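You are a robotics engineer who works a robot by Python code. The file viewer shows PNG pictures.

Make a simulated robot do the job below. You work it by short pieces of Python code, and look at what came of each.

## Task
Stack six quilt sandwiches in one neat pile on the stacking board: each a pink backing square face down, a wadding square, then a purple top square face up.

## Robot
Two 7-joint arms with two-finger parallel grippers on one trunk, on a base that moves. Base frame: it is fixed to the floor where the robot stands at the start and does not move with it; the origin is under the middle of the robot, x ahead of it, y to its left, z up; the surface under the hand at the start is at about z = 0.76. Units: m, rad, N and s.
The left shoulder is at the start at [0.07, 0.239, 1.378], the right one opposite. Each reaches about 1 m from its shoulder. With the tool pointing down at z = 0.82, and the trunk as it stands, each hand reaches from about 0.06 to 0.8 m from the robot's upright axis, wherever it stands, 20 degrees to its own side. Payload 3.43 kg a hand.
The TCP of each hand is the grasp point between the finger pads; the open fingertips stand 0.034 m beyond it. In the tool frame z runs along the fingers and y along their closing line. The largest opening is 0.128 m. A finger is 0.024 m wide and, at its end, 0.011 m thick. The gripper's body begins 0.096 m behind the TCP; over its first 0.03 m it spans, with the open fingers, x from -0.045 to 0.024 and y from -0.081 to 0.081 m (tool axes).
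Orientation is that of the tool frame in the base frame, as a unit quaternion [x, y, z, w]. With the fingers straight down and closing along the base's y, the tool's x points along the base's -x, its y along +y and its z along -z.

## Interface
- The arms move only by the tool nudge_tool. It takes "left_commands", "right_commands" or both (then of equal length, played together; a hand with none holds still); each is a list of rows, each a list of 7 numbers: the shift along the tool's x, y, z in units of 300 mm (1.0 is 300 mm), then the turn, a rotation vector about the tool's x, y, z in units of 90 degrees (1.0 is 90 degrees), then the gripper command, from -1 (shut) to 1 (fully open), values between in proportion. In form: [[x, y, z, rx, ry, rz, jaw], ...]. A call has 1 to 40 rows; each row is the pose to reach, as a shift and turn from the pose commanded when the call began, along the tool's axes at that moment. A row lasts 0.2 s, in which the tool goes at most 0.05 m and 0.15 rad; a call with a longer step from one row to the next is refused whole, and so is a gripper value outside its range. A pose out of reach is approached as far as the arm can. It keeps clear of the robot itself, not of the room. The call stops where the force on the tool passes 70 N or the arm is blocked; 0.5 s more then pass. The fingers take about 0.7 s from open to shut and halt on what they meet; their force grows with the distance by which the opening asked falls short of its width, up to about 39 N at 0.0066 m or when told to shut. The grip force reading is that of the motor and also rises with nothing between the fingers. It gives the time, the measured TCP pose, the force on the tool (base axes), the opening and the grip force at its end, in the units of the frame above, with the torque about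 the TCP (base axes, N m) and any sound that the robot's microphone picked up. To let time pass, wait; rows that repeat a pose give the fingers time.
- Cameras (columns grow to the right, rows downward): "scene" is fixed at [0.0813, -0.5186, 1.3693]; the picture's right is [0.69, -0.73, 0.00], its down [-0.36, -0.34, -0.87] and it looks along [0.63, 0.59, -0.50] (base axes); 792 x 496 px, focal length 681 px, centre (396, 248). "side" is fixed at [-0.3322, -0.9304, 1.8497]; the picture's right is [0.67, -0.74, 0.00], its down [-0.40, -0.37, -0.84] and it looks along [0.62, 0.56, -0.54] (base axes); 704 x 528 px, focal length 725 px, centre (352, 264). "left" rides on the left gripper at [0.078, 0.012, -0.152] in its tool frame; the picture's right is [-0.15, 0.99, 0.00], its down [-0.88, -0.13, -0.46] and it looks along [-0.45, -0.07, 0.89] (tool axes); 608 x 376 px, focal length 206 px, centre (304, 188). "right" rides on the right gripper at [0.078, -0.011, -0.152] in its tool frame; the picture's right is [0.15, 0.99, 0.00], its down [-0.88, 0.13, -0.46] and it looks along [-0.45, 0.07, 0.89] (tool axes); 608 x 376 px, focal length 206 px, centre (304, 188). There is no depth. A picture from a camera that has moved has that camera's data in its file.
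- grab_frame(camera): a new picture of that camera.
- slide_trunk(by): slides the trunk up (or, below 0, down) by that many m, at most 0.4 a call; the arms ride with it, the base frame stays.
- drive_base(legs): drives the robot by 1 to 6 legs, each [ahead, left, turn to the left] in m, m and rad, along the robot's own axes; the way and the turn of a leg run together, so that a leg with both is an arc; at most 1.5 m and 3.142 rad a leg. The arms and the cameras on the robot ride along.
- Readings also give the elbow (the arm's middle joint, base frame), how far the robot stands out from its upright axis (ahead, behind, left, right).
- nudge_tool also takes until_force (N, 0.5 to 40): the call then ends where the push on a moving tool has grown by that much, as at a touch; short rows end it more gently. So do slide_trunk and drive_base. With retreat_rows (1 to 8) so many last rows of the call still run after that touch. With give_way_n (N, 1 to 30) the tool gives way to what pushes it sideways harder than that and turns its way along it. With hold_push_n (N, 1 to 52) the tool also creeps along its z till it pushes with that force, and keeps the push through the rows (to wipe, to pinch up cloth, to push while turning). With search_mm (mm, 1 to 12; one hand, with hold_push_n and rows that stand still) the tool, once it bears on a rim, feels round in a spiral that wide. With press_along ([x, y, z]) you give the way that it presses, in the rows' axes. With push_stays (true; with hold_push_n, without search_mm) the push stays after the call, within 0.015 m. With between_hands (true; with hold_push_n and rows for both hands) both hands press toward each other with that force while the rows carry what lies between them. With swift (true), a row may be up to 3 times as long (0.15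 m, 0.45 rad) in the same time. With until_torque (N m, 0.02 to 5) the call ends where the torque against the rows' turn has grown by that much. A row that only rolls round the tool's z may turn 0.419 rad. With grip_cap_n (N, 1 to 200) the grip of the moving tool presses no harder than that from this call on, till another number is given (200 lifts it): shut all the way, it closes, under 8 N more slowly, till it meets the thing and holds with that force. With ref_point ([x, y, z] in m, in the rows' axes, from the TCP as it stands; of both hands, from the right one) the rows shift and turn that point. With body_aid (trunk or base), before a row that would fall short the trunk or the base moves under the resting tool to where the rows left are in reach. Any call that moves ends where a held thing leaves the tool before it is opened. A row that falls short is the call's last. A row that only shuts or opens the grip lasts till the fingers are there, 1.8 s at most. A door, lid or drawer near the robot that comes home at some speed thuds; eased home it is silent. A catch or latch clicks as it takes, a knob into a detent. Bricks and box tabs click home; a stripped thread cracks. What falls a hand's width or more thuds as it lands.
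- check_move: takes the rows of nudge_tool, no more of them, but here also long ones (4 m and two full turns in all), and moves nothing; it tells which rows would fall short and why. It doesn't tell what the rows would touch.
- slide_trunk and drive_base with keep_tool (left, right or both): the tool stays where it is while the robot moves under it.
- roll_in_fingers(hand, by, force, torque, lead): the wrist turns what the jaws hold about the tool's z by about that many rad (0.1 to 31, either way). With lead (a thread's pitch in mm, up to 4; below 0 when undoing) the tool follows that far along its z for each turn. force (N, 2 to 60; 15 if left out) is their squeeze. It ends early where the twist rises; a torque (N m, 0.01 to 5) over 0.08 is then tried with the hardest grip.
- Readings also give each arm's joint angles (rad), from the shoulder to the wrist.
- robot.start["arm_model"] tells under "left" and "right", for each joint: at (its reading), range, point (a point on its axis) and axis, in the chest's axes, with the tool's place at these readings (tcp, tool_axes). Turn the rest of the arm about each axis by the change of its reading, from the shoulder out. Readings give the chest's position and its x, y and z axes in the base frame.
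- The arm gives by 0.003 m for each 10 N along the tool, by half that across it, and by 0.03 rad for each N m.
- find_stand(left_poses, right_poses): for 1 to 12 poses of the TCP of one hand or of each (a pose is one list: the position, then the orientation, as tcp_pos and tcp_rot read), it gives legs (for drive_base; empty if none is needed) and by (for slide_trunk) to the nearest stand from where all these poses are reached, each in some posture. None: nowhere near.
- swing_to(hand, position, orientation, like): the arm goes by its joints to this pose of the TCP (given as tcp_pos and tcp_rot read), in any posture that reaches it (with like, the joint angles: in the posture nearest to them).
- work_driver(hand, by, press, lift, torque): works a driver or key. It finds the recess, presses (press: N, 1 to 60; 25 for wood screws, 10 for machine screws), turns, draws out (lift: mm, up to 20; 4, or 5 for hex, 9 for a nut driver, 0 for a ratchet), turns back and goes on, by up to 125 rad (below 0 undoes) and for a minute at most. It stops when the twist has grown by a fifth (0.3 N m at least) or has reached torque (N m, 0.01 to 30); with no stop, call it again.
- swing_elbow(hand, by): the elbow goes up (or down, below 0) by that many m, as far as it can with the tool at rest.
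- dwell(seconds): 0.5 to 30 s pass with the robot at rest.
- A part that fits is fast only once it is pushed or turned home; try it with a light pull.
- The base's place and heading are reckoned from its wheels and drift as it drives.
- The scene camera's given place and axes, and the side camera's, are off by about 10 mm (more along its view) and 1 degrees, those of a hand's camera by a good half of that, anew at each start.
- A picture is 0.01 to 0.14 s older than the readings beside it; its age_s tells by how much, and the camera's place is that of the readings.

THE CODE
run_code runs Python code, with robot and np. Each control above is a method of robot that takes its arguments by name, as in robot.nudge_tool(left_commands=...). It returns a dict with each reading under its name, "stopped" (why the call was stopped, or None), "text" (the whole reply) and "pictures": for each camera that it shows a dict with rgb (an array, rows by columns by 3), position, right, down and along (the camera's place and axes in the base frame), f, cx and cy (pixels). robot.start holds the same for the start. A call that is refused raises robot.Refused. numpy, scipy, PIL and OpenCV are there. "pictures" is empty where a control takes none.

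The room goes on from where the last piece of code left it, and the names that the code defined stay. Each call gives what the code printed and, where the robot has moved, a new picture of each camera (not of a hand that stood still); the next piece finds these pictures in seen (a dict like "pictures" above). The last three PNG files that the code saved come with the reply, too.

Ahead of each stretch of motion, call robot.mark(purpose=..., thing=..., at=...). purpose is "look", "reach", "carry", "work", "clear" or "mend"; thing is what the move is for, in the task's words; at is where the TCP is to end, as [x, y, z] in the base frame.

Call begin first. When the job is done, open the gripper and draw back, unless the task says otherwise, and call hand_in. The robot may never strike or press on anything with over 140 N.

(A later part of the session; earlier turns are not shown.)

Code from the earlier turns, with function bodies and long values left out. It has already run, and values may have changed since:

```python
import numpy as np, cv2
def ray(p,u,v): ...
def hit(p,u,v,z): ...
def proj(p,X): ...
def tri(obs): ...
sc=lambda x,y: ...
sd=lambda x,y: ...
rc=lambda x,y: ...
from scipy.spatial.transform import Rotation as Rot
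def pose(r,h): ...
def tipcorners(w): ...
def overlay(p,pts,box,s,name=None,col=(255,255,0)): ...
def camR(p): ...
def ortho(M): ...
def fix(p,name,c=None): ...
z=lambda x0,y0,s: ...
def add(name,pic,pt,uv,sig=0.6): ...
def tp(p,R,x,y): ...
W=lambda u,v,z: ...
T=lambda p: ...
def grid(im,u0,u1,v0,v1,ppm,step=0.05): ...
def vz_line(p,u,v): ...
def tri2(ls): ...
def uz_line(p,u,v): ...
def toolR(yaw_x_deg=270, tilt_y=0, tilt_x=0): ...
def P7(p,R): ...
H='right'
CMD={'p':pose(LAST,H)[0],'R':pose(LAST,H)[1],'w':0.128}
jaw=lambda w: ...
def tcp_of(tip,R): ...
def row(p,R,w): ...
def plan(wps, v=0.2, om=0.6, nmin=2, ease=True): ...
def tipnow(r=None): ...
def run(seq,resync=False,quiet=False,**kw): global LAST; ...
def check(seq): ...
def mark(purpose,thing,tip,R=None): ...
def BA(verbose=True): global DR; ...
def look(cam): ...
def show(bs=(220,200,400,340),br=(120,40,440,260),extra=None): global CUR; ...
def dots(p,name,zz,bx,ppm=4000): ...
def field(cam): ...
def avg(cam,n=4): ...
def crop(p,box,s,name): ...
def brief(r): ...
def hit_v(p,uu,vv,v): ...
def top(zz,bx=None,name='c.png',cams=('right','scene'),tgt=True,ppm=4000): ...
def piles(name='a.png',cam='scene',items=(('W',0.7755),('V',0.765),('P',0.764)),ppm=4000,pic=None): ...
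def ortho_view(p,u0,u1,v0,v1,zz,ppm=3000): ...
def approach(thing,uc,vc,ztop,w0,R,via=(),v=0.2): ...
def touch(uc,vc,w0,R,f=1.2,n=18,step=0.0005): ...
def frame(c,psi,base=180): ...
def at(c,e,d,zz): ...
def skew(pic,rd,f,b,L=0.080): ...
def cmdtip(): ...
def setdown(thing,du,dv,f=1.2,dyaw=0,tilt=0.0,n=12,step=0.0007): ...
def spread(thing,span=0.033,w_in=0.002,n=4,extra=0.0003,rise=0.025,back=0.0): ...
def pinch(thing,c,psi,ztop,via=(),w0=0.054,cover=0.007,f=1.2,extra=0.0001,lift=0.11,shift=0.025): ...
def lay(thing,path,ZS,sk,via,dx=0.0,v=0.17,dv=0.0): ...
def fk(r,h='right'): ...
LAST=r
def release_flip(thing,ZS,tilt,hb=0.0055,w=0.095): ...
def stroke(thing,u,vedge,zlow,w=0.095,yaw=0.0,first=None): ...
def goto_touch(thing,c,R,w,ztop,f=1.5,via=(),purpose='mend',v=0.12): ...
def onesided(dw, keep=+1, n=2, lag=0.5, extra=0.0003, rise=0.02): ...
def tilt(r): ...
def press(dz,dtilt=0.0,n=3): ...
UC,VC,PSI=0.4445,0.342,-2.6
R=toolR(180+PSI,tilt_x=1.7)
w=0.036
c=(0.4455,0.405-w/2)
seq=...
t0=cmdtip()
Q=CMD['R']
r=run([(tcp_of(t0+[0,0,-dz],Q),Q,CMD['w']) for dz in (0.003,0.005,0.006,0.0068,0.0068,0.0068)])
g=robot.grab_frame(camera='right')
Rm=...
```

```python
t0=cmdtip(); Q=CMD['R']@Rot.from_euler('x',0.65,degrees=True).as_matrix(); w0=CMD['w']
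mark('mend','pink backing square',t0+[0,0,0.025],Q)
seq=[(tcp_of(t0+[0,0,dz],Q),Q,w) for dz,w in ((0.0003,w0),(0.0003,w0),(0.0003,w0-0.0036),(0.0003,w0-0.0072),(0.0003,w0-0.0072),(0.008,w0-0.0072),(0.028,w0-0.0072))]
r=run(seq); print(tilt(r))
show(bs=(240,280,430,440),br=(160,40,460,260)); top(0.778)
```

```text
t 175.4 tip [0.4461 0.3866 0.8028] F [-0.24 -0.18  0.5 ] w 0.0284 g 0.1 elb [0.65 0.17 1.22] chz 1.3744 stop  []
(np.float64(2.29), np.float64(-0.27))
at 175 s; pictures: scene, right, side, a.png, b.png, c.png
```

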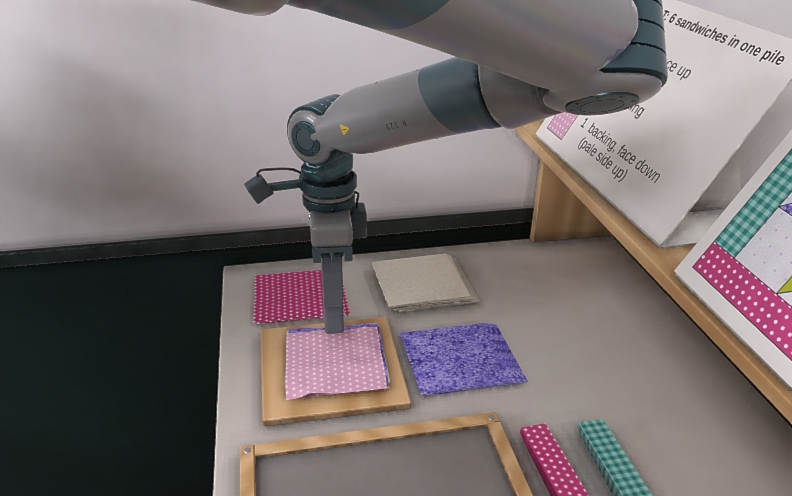

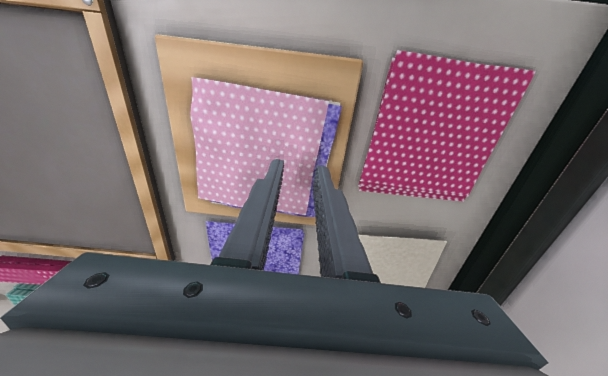

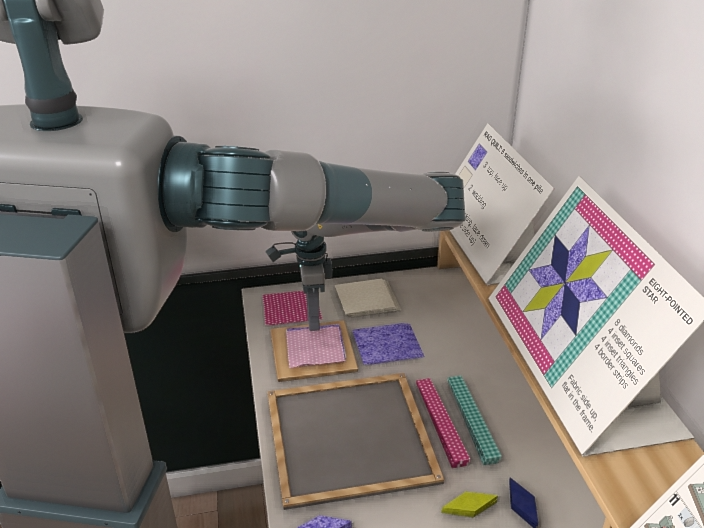

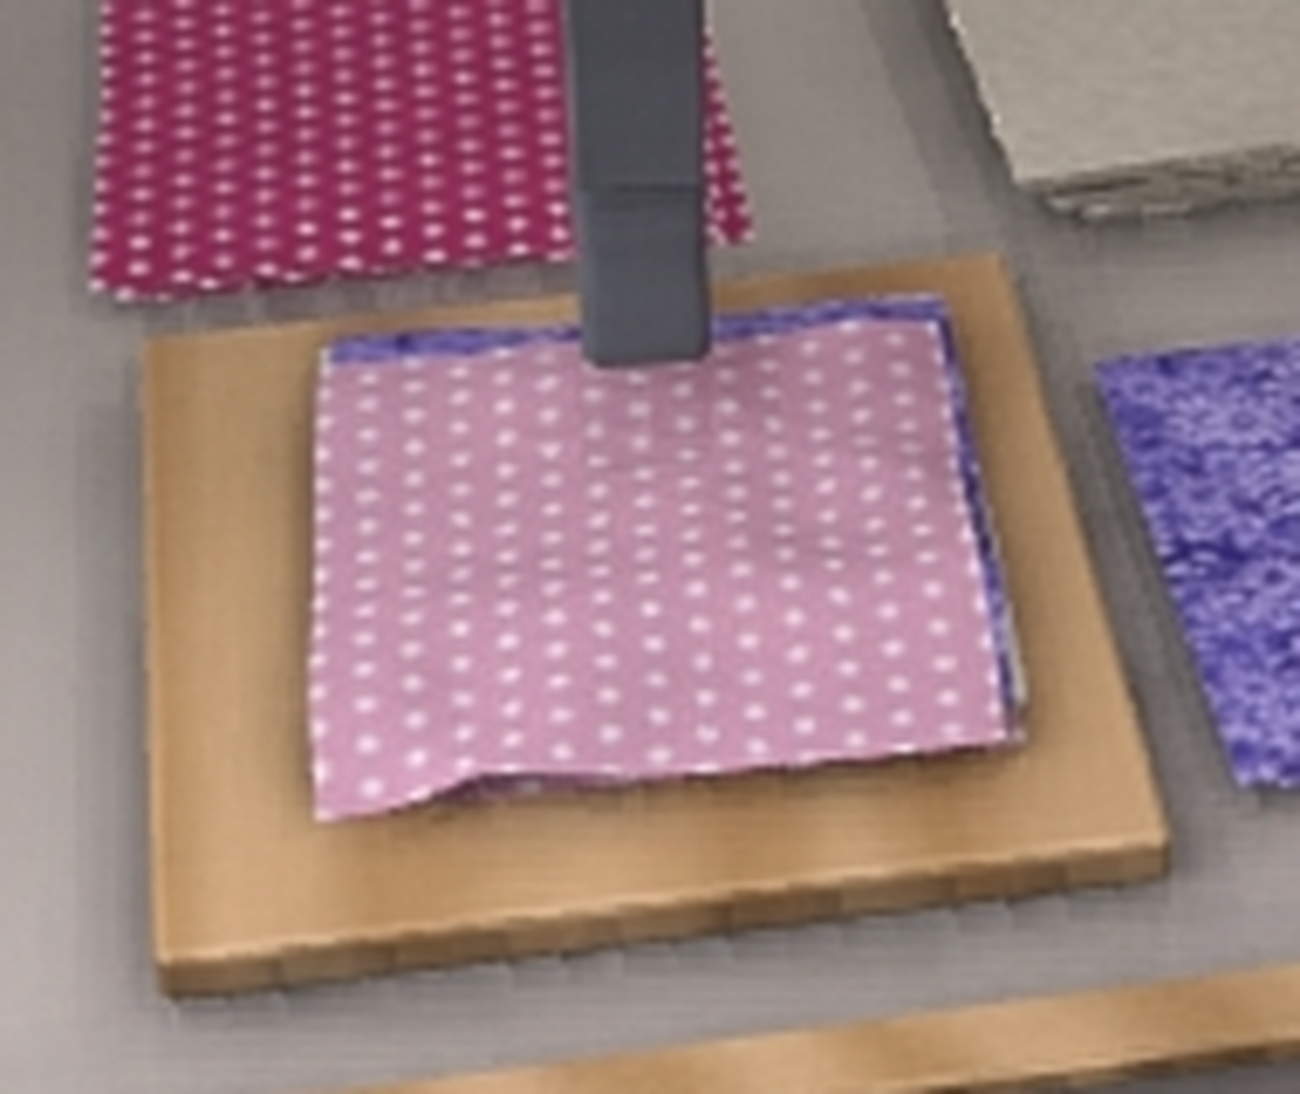

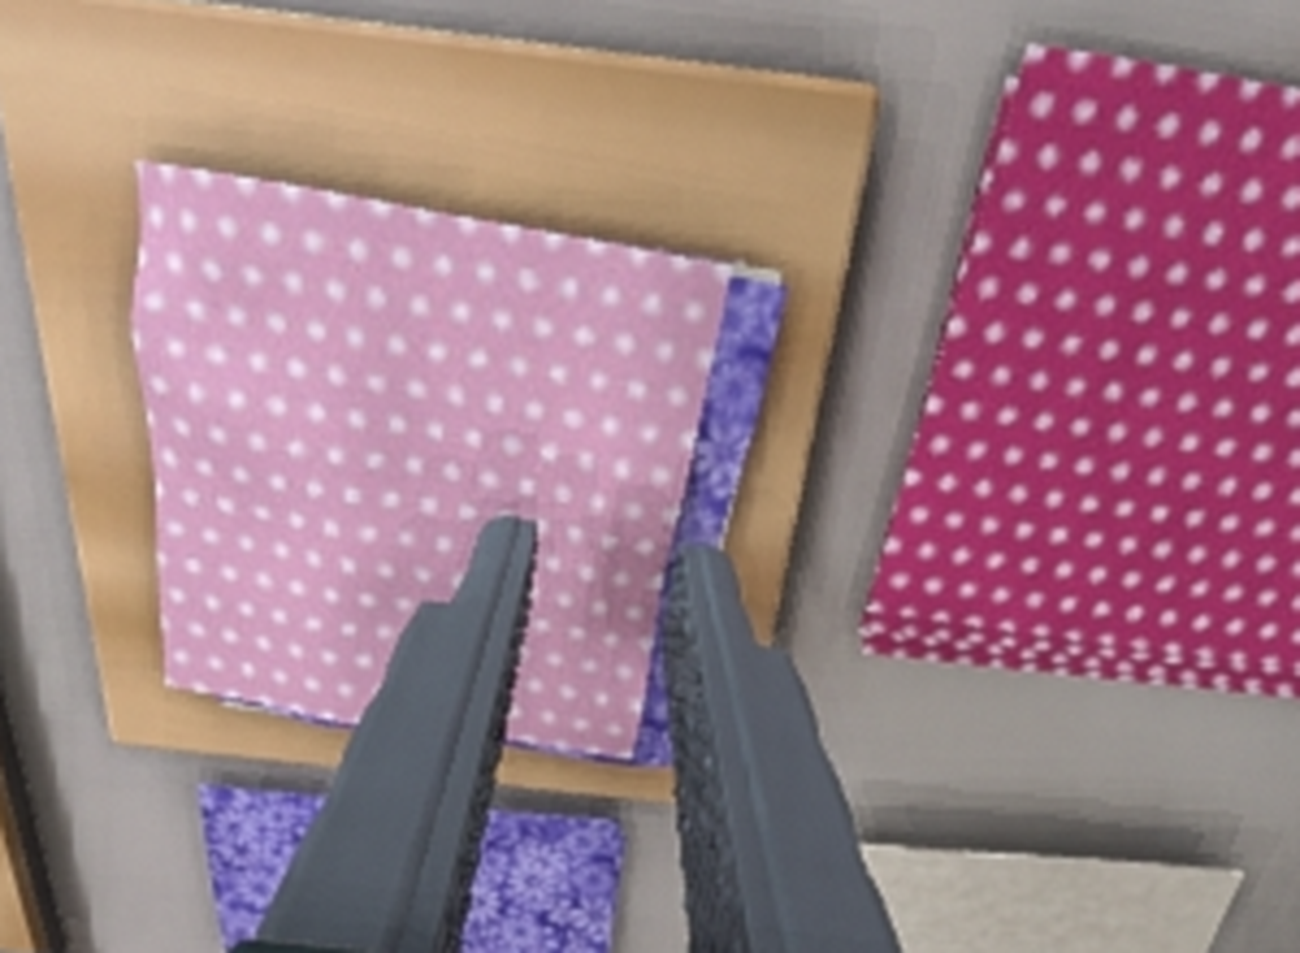

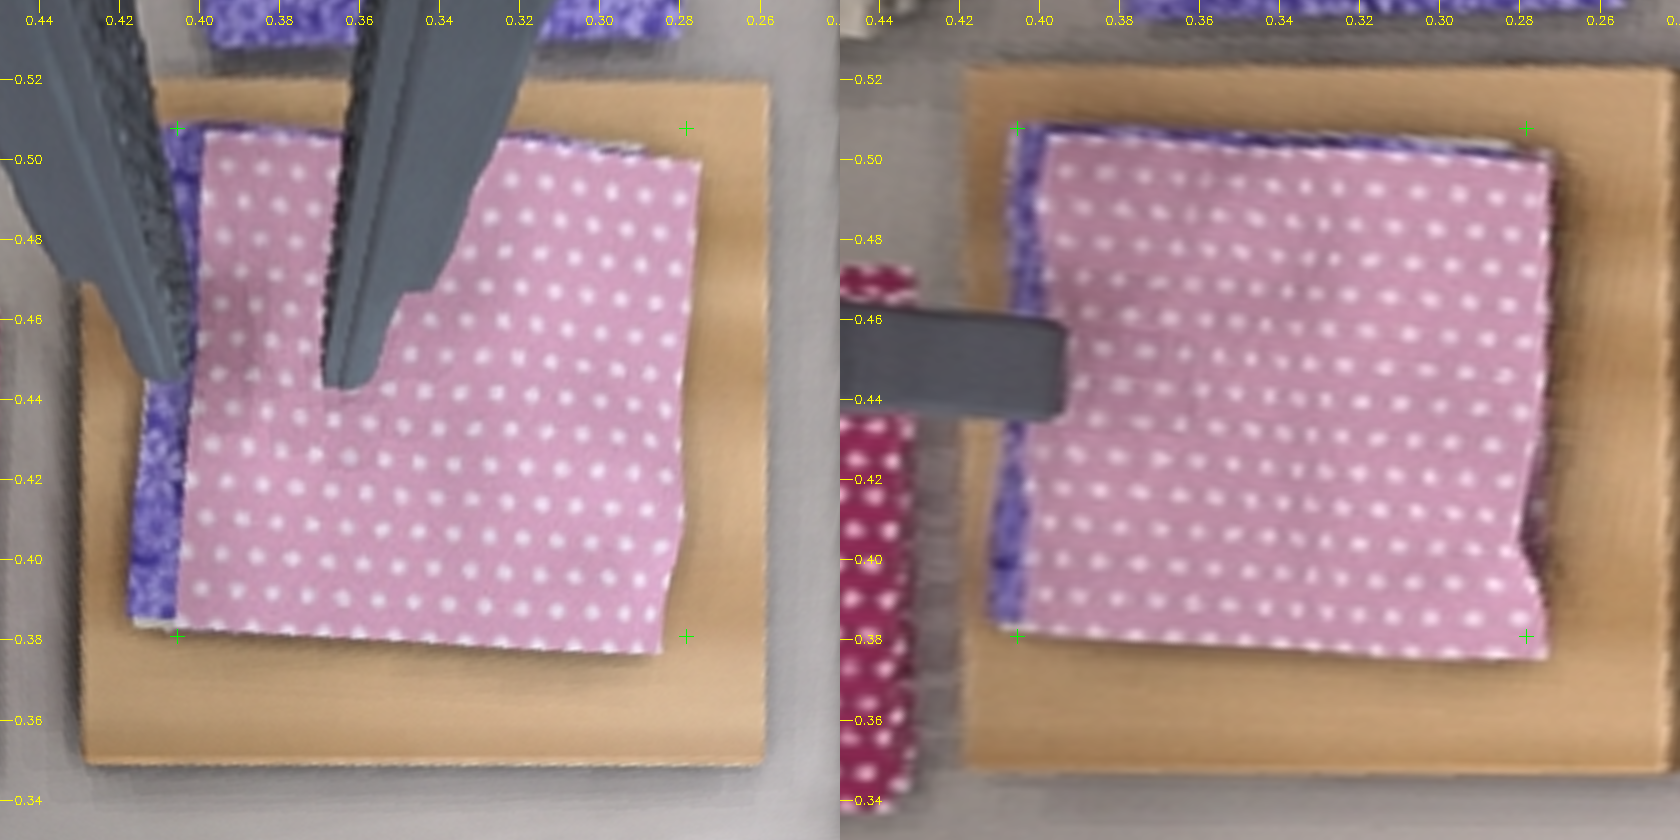

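```python
PSI=-2.8
R=toolR(180+PSI,tilt_x=0.2); w=0.054
r=goto_touch('pink backing square',(0.4435,0.4012-0.0075-w/2),R,w,0.778,f=1.2); print(tilt(r))
def slide(dw,keep,n=3,dz=0.0002,dtilt=0.0,tail=1):
    t0=cmdtip(); Q=CMD['R']@Rot.from_euler('x',dtilt,degrees=True).as_matrix(); e=T(Q[:,1])[:2]; w0=CMD['w']; seq=[]
    for k in range(1,n+1+tail):
        d=-keep*dw/2*min(k,n)/n
        seq.append((tcp_of(at(t0,e,d,t0[2]-dz),Q),Q,w0+dw*min(k,n)/n))
    return seq
mark('mend','pink backing square',cmdtip()+[0,0.005,0])
r=run(slide(-0.0102,+1)); print(tilt(r))
show(bs=(240,280,430,440),br=(160,40,460,260)); top(0.778)
```

```text
t 176.4 tip [0.442  0.3679 0.7812] F [-0.6  0.3  0.5] w 0.0544 g 0.1 elb [0.65 0.15 1.21] chz 1.3744 stop  []
t 178.6 tip [0.4448 0.3658 0.7789] F [0.18 0.26 0.4 ] w 0.0544 g 0.1 elb [0.66 0.15 1.21] chz 1.3744 stop stopped in row 9 (right hand): the force on the tool changed by as muc []
(np.float64(0.08), np.float64(-0.22))
t 179.5 tip [0.444  0.3697 0.7769] F [-0.02 -1.64  1.2 ] w 0.0414 g 0.1 elb [0.66 0.15 1.21] chz 1.3744 stop  []
(np.float64(0.33), np.float64(-0.25))
at 180 s; pictures: scene, right, side, a.png, b.png, c.png
```

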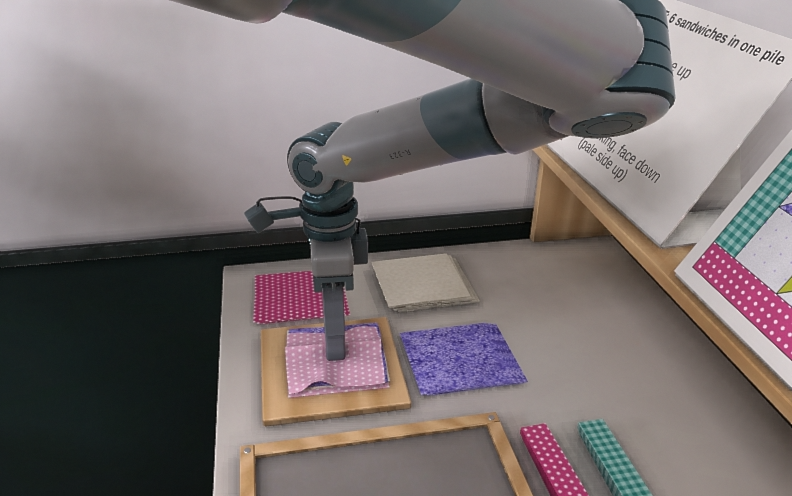

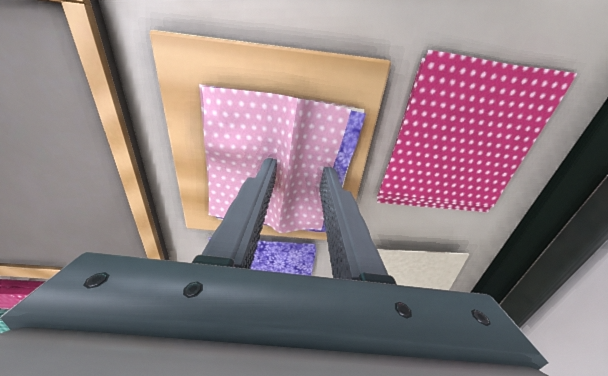

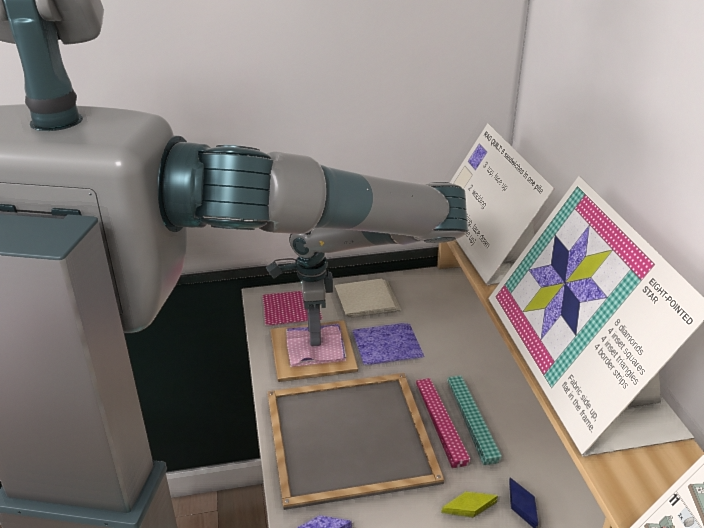

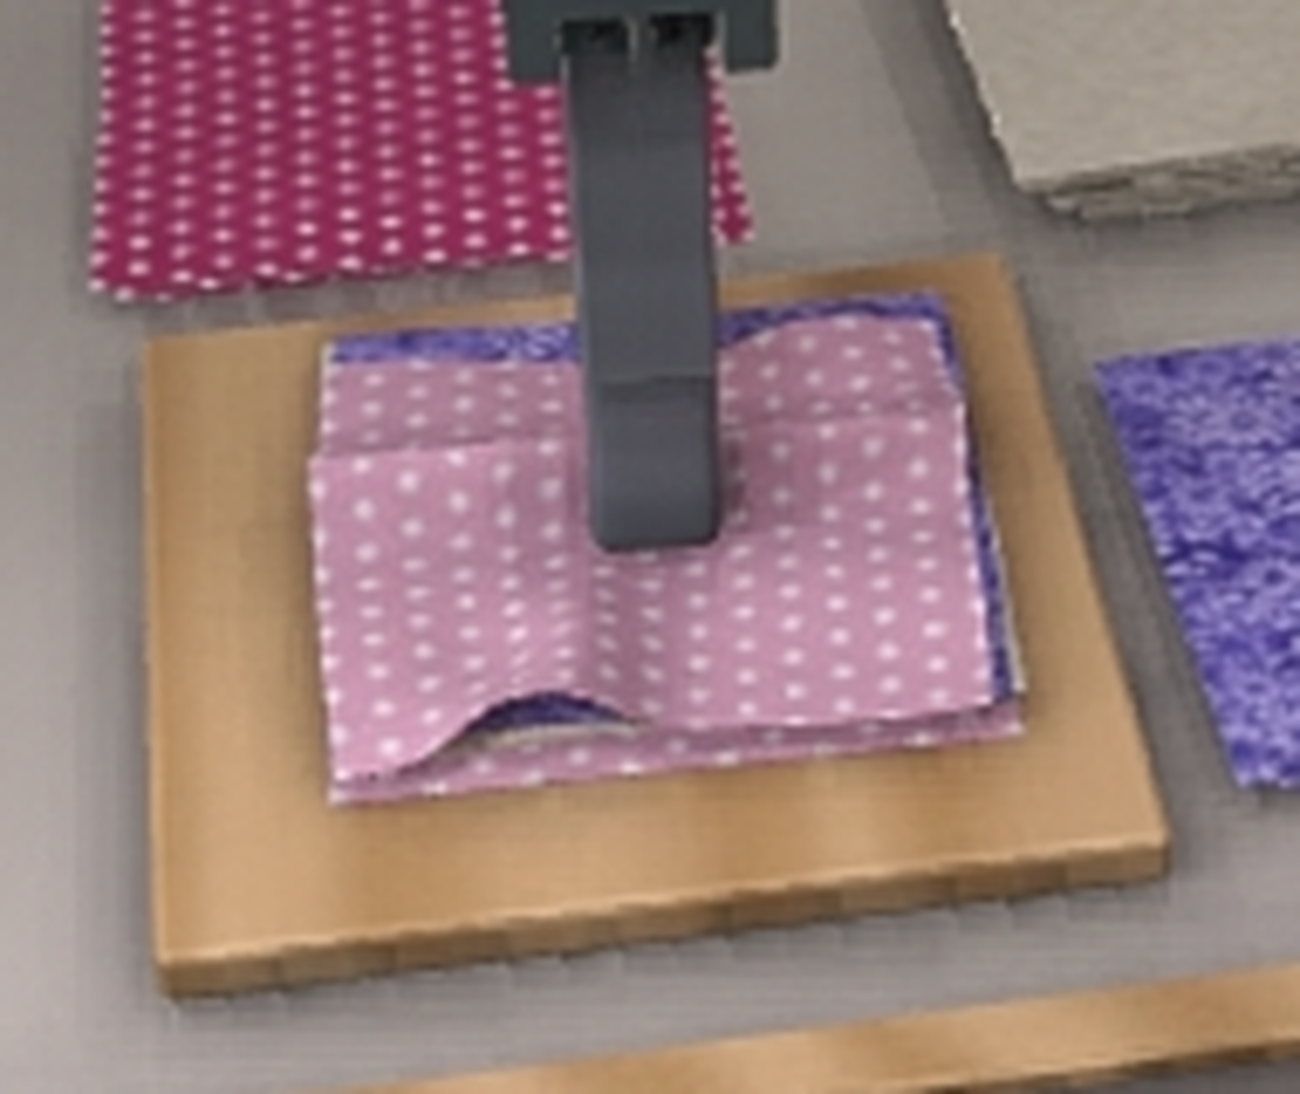

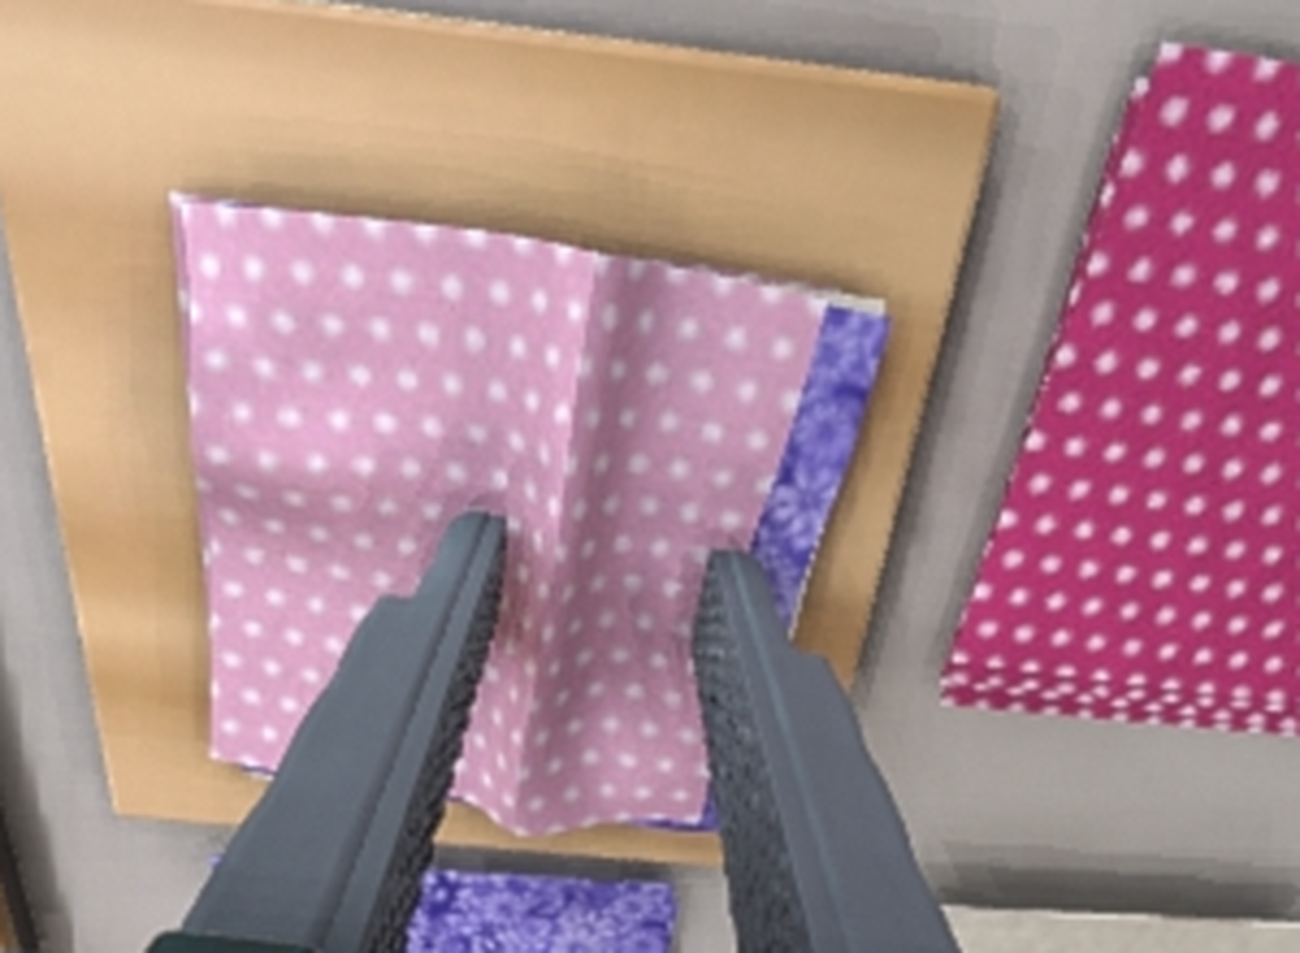

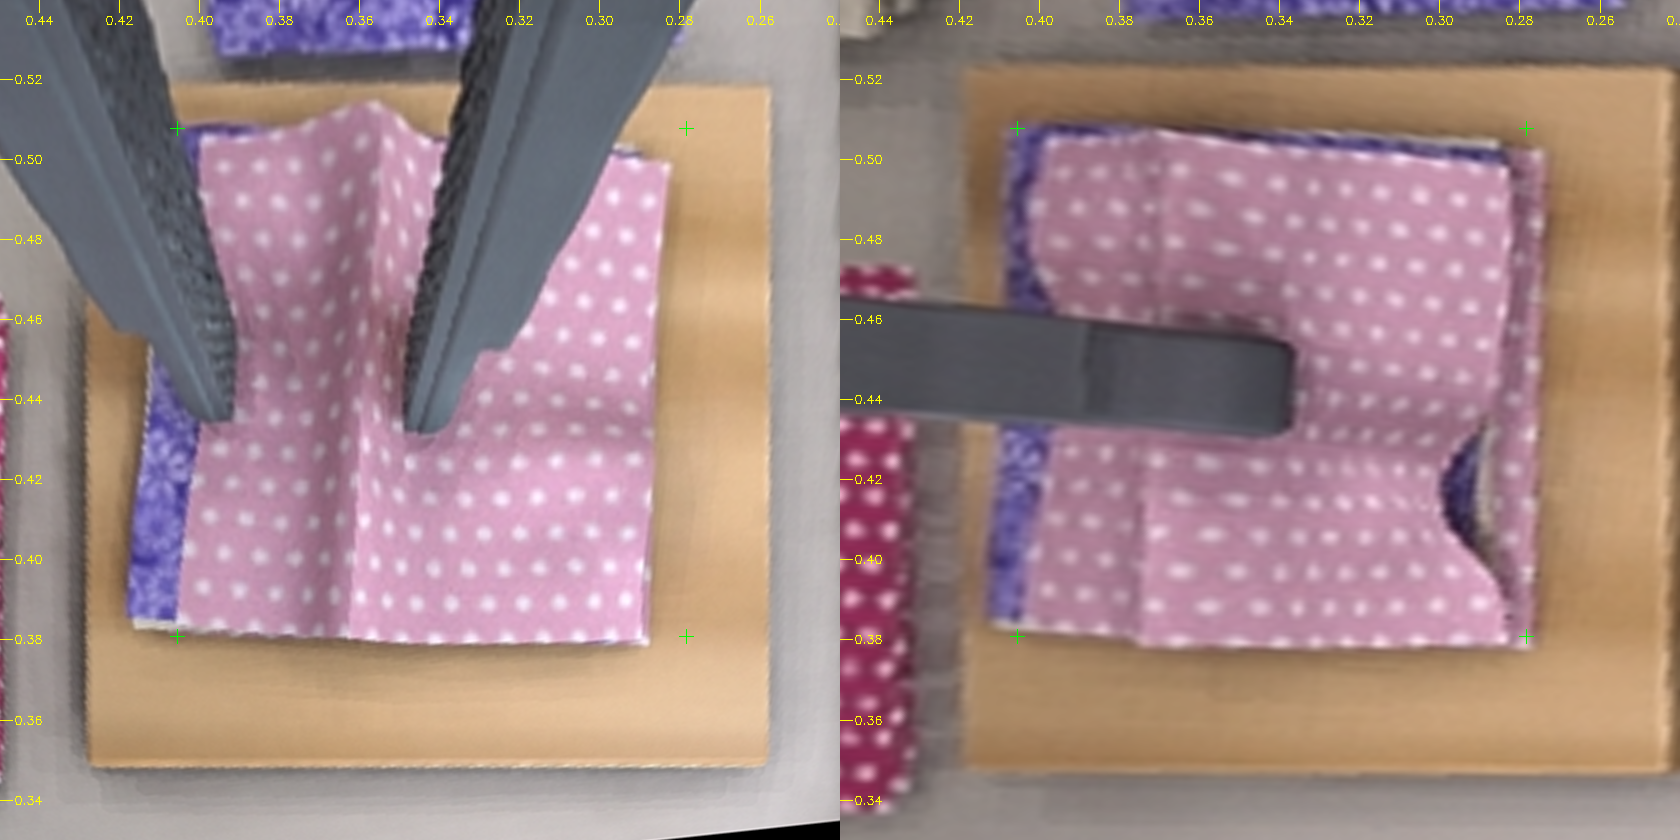

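```python
CMD['w']=0.0425
seq=slide(0.0135,-1,n=4,dz=0.0,dtilt=-0.35,tail=1)
Q=seq[-1][1]; t1=T(seq[-1][0]+0.034*Q[:,2])
seq=[(p-W(0,0.0003*min(i+1,4),0),R_,w_) for i,(p,R_,w_) in enumerate(seq)]
seq+=[(tcp_of(t1+[0,-0.0012,h],Q),Q,seq[-1][2]) for h in(0.007,0.026)]
mark('mend','pink backing square',t1+[0,0,0.026],Q)
r=run(seq); print(tilt(r))
show(bs=(240,280,430,440),br=(160,40,460,260)); top(0.778)
```

```text
t 181.6 tip [0.4448 0.3761 0.8038] F [-0.72 -0.04 -0.6 ] w 0.0567 g 0.0 elb [0.66 0.16 1.22] chz 1.3744 stop  []
(np.float64(-0.07), np.float64(-0.15))
at 182 s; pictures: scene, right, side, a.png, b.png, c.png
```

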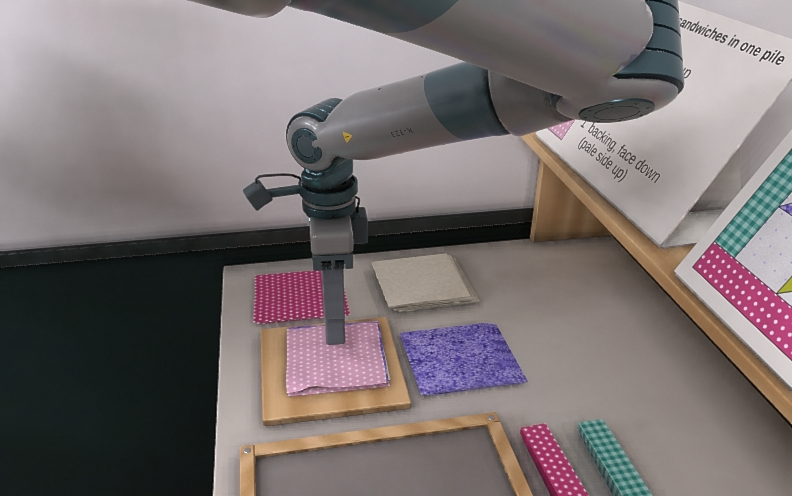

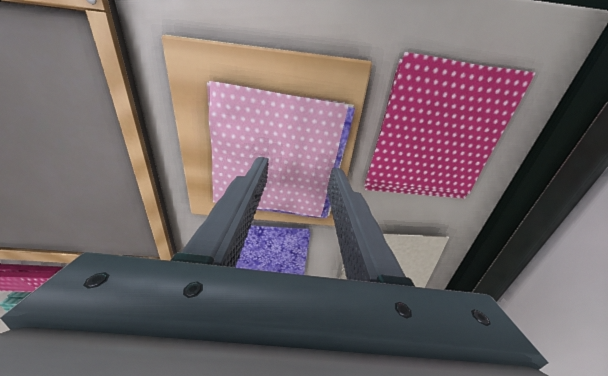

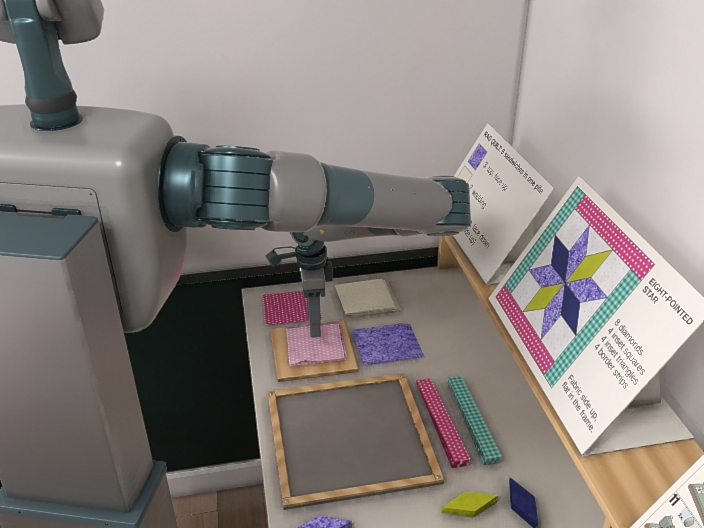

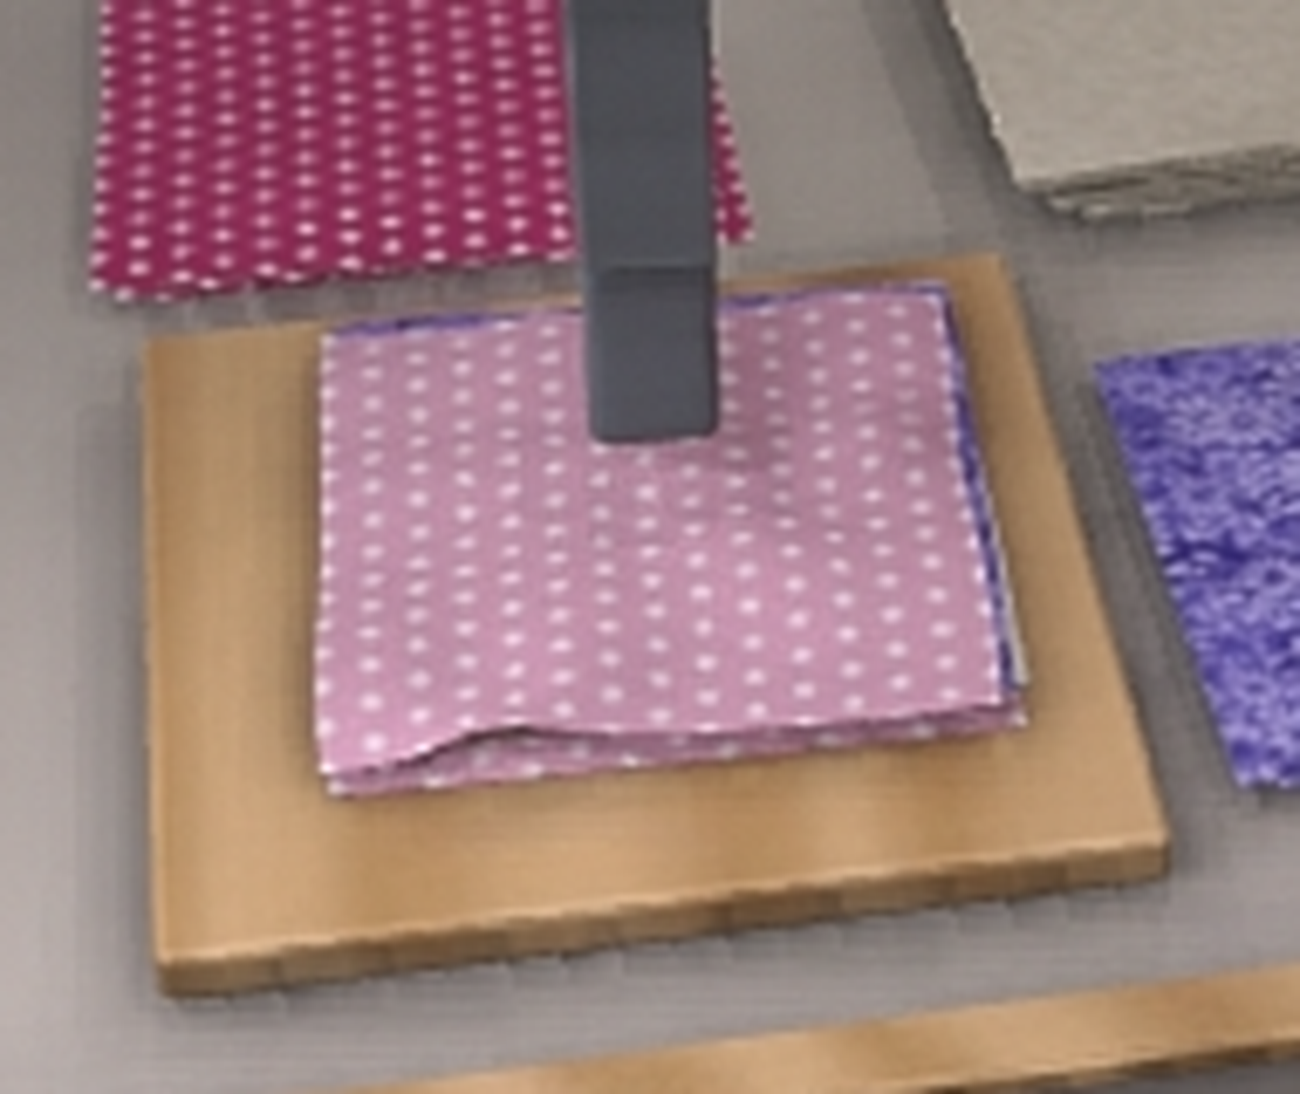

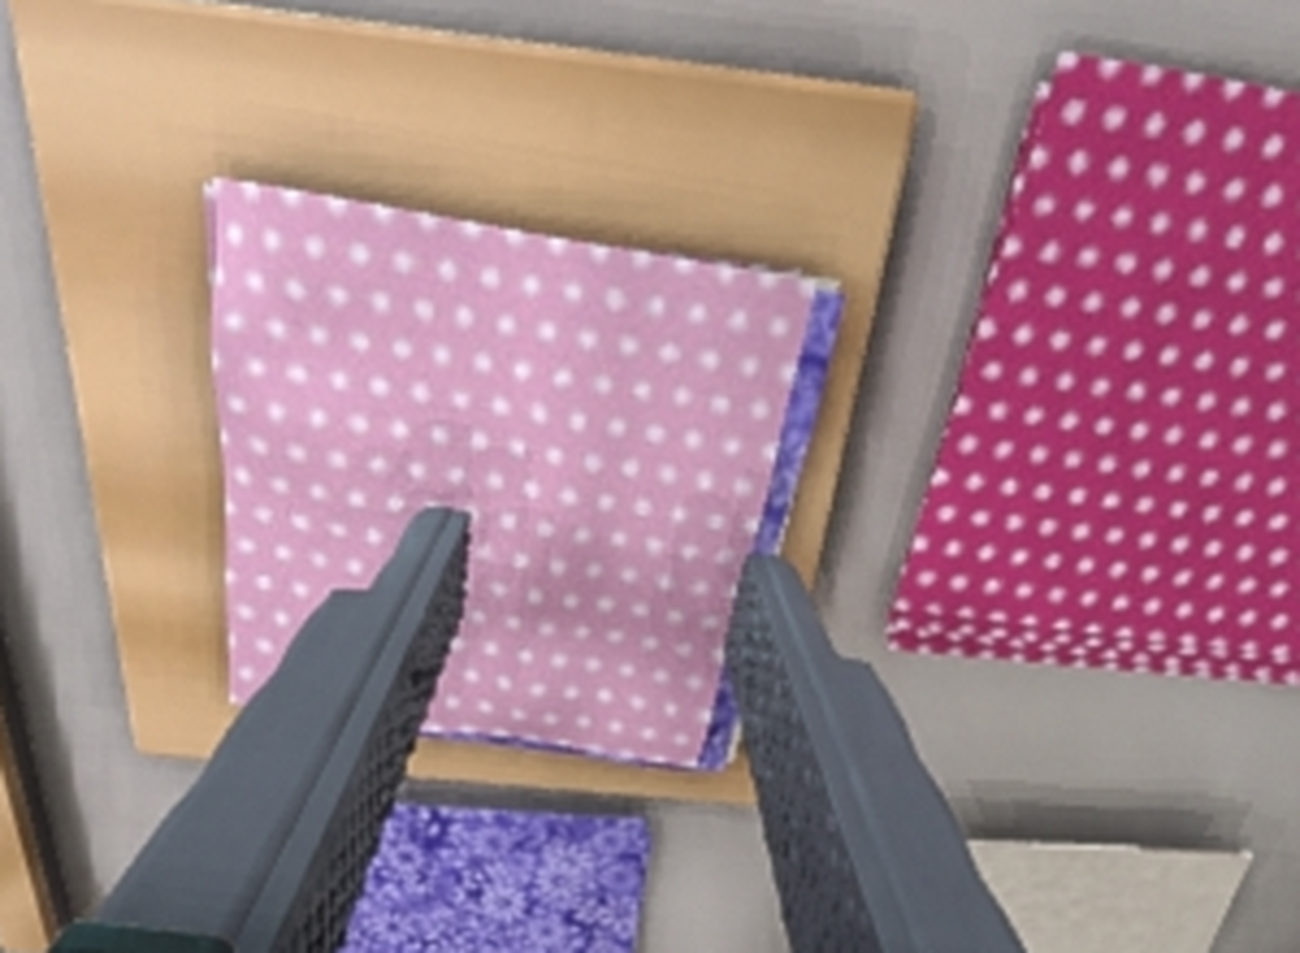

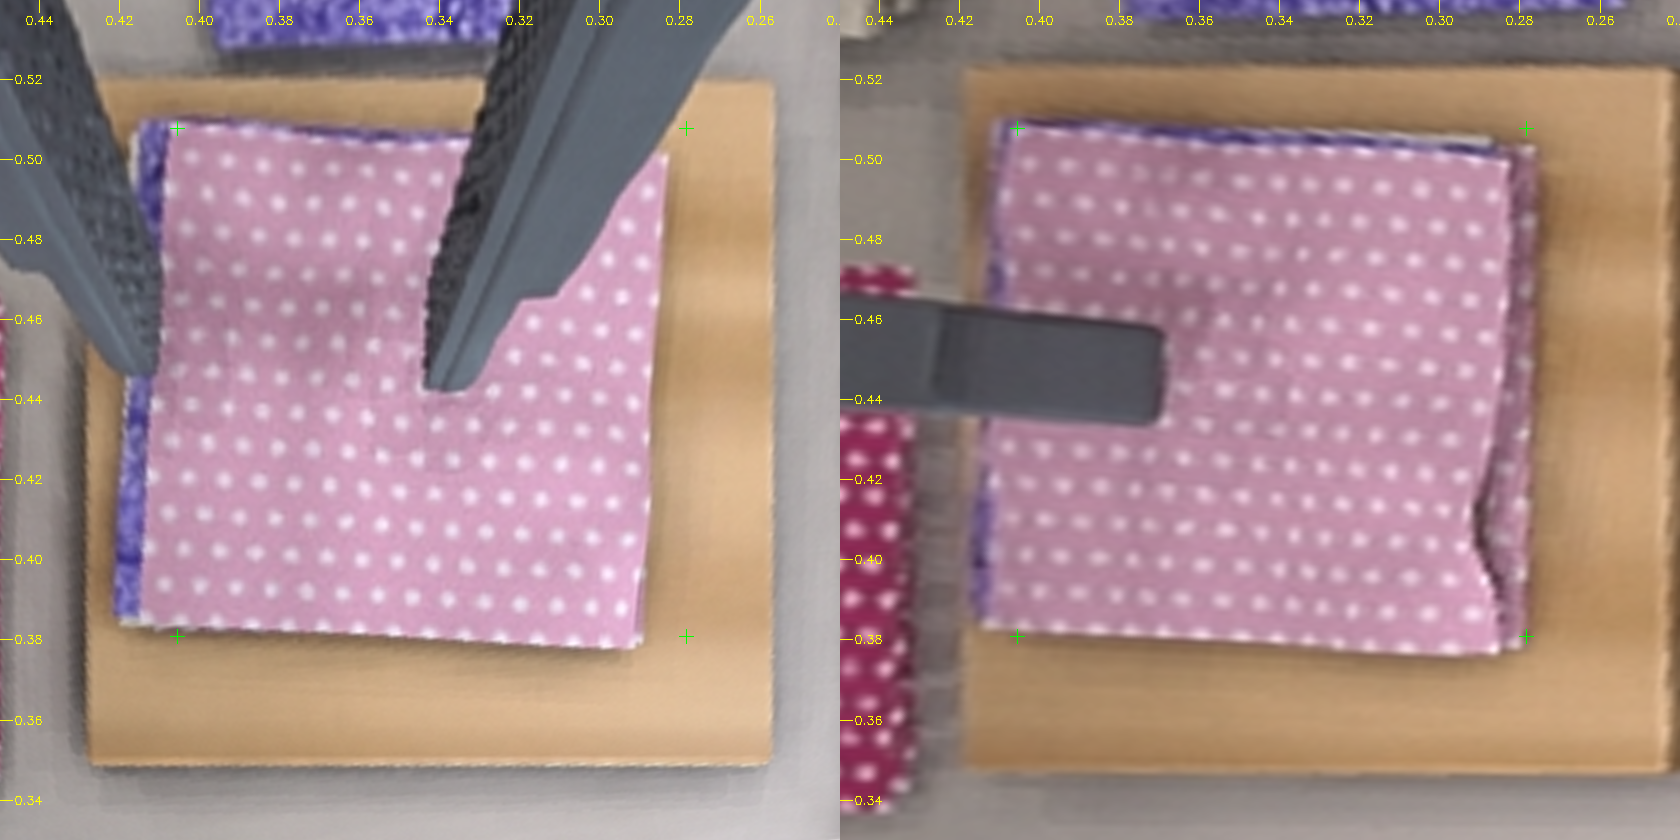

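```python
UC,VC,PSI=0.444,0.351,-2.6
S=avg('scene'); piles('a.png',pic=S); piles('b.png',cam='right',pic=CUR['right'])
```

```text
at 182 s; pictures: a.png, b.png
```

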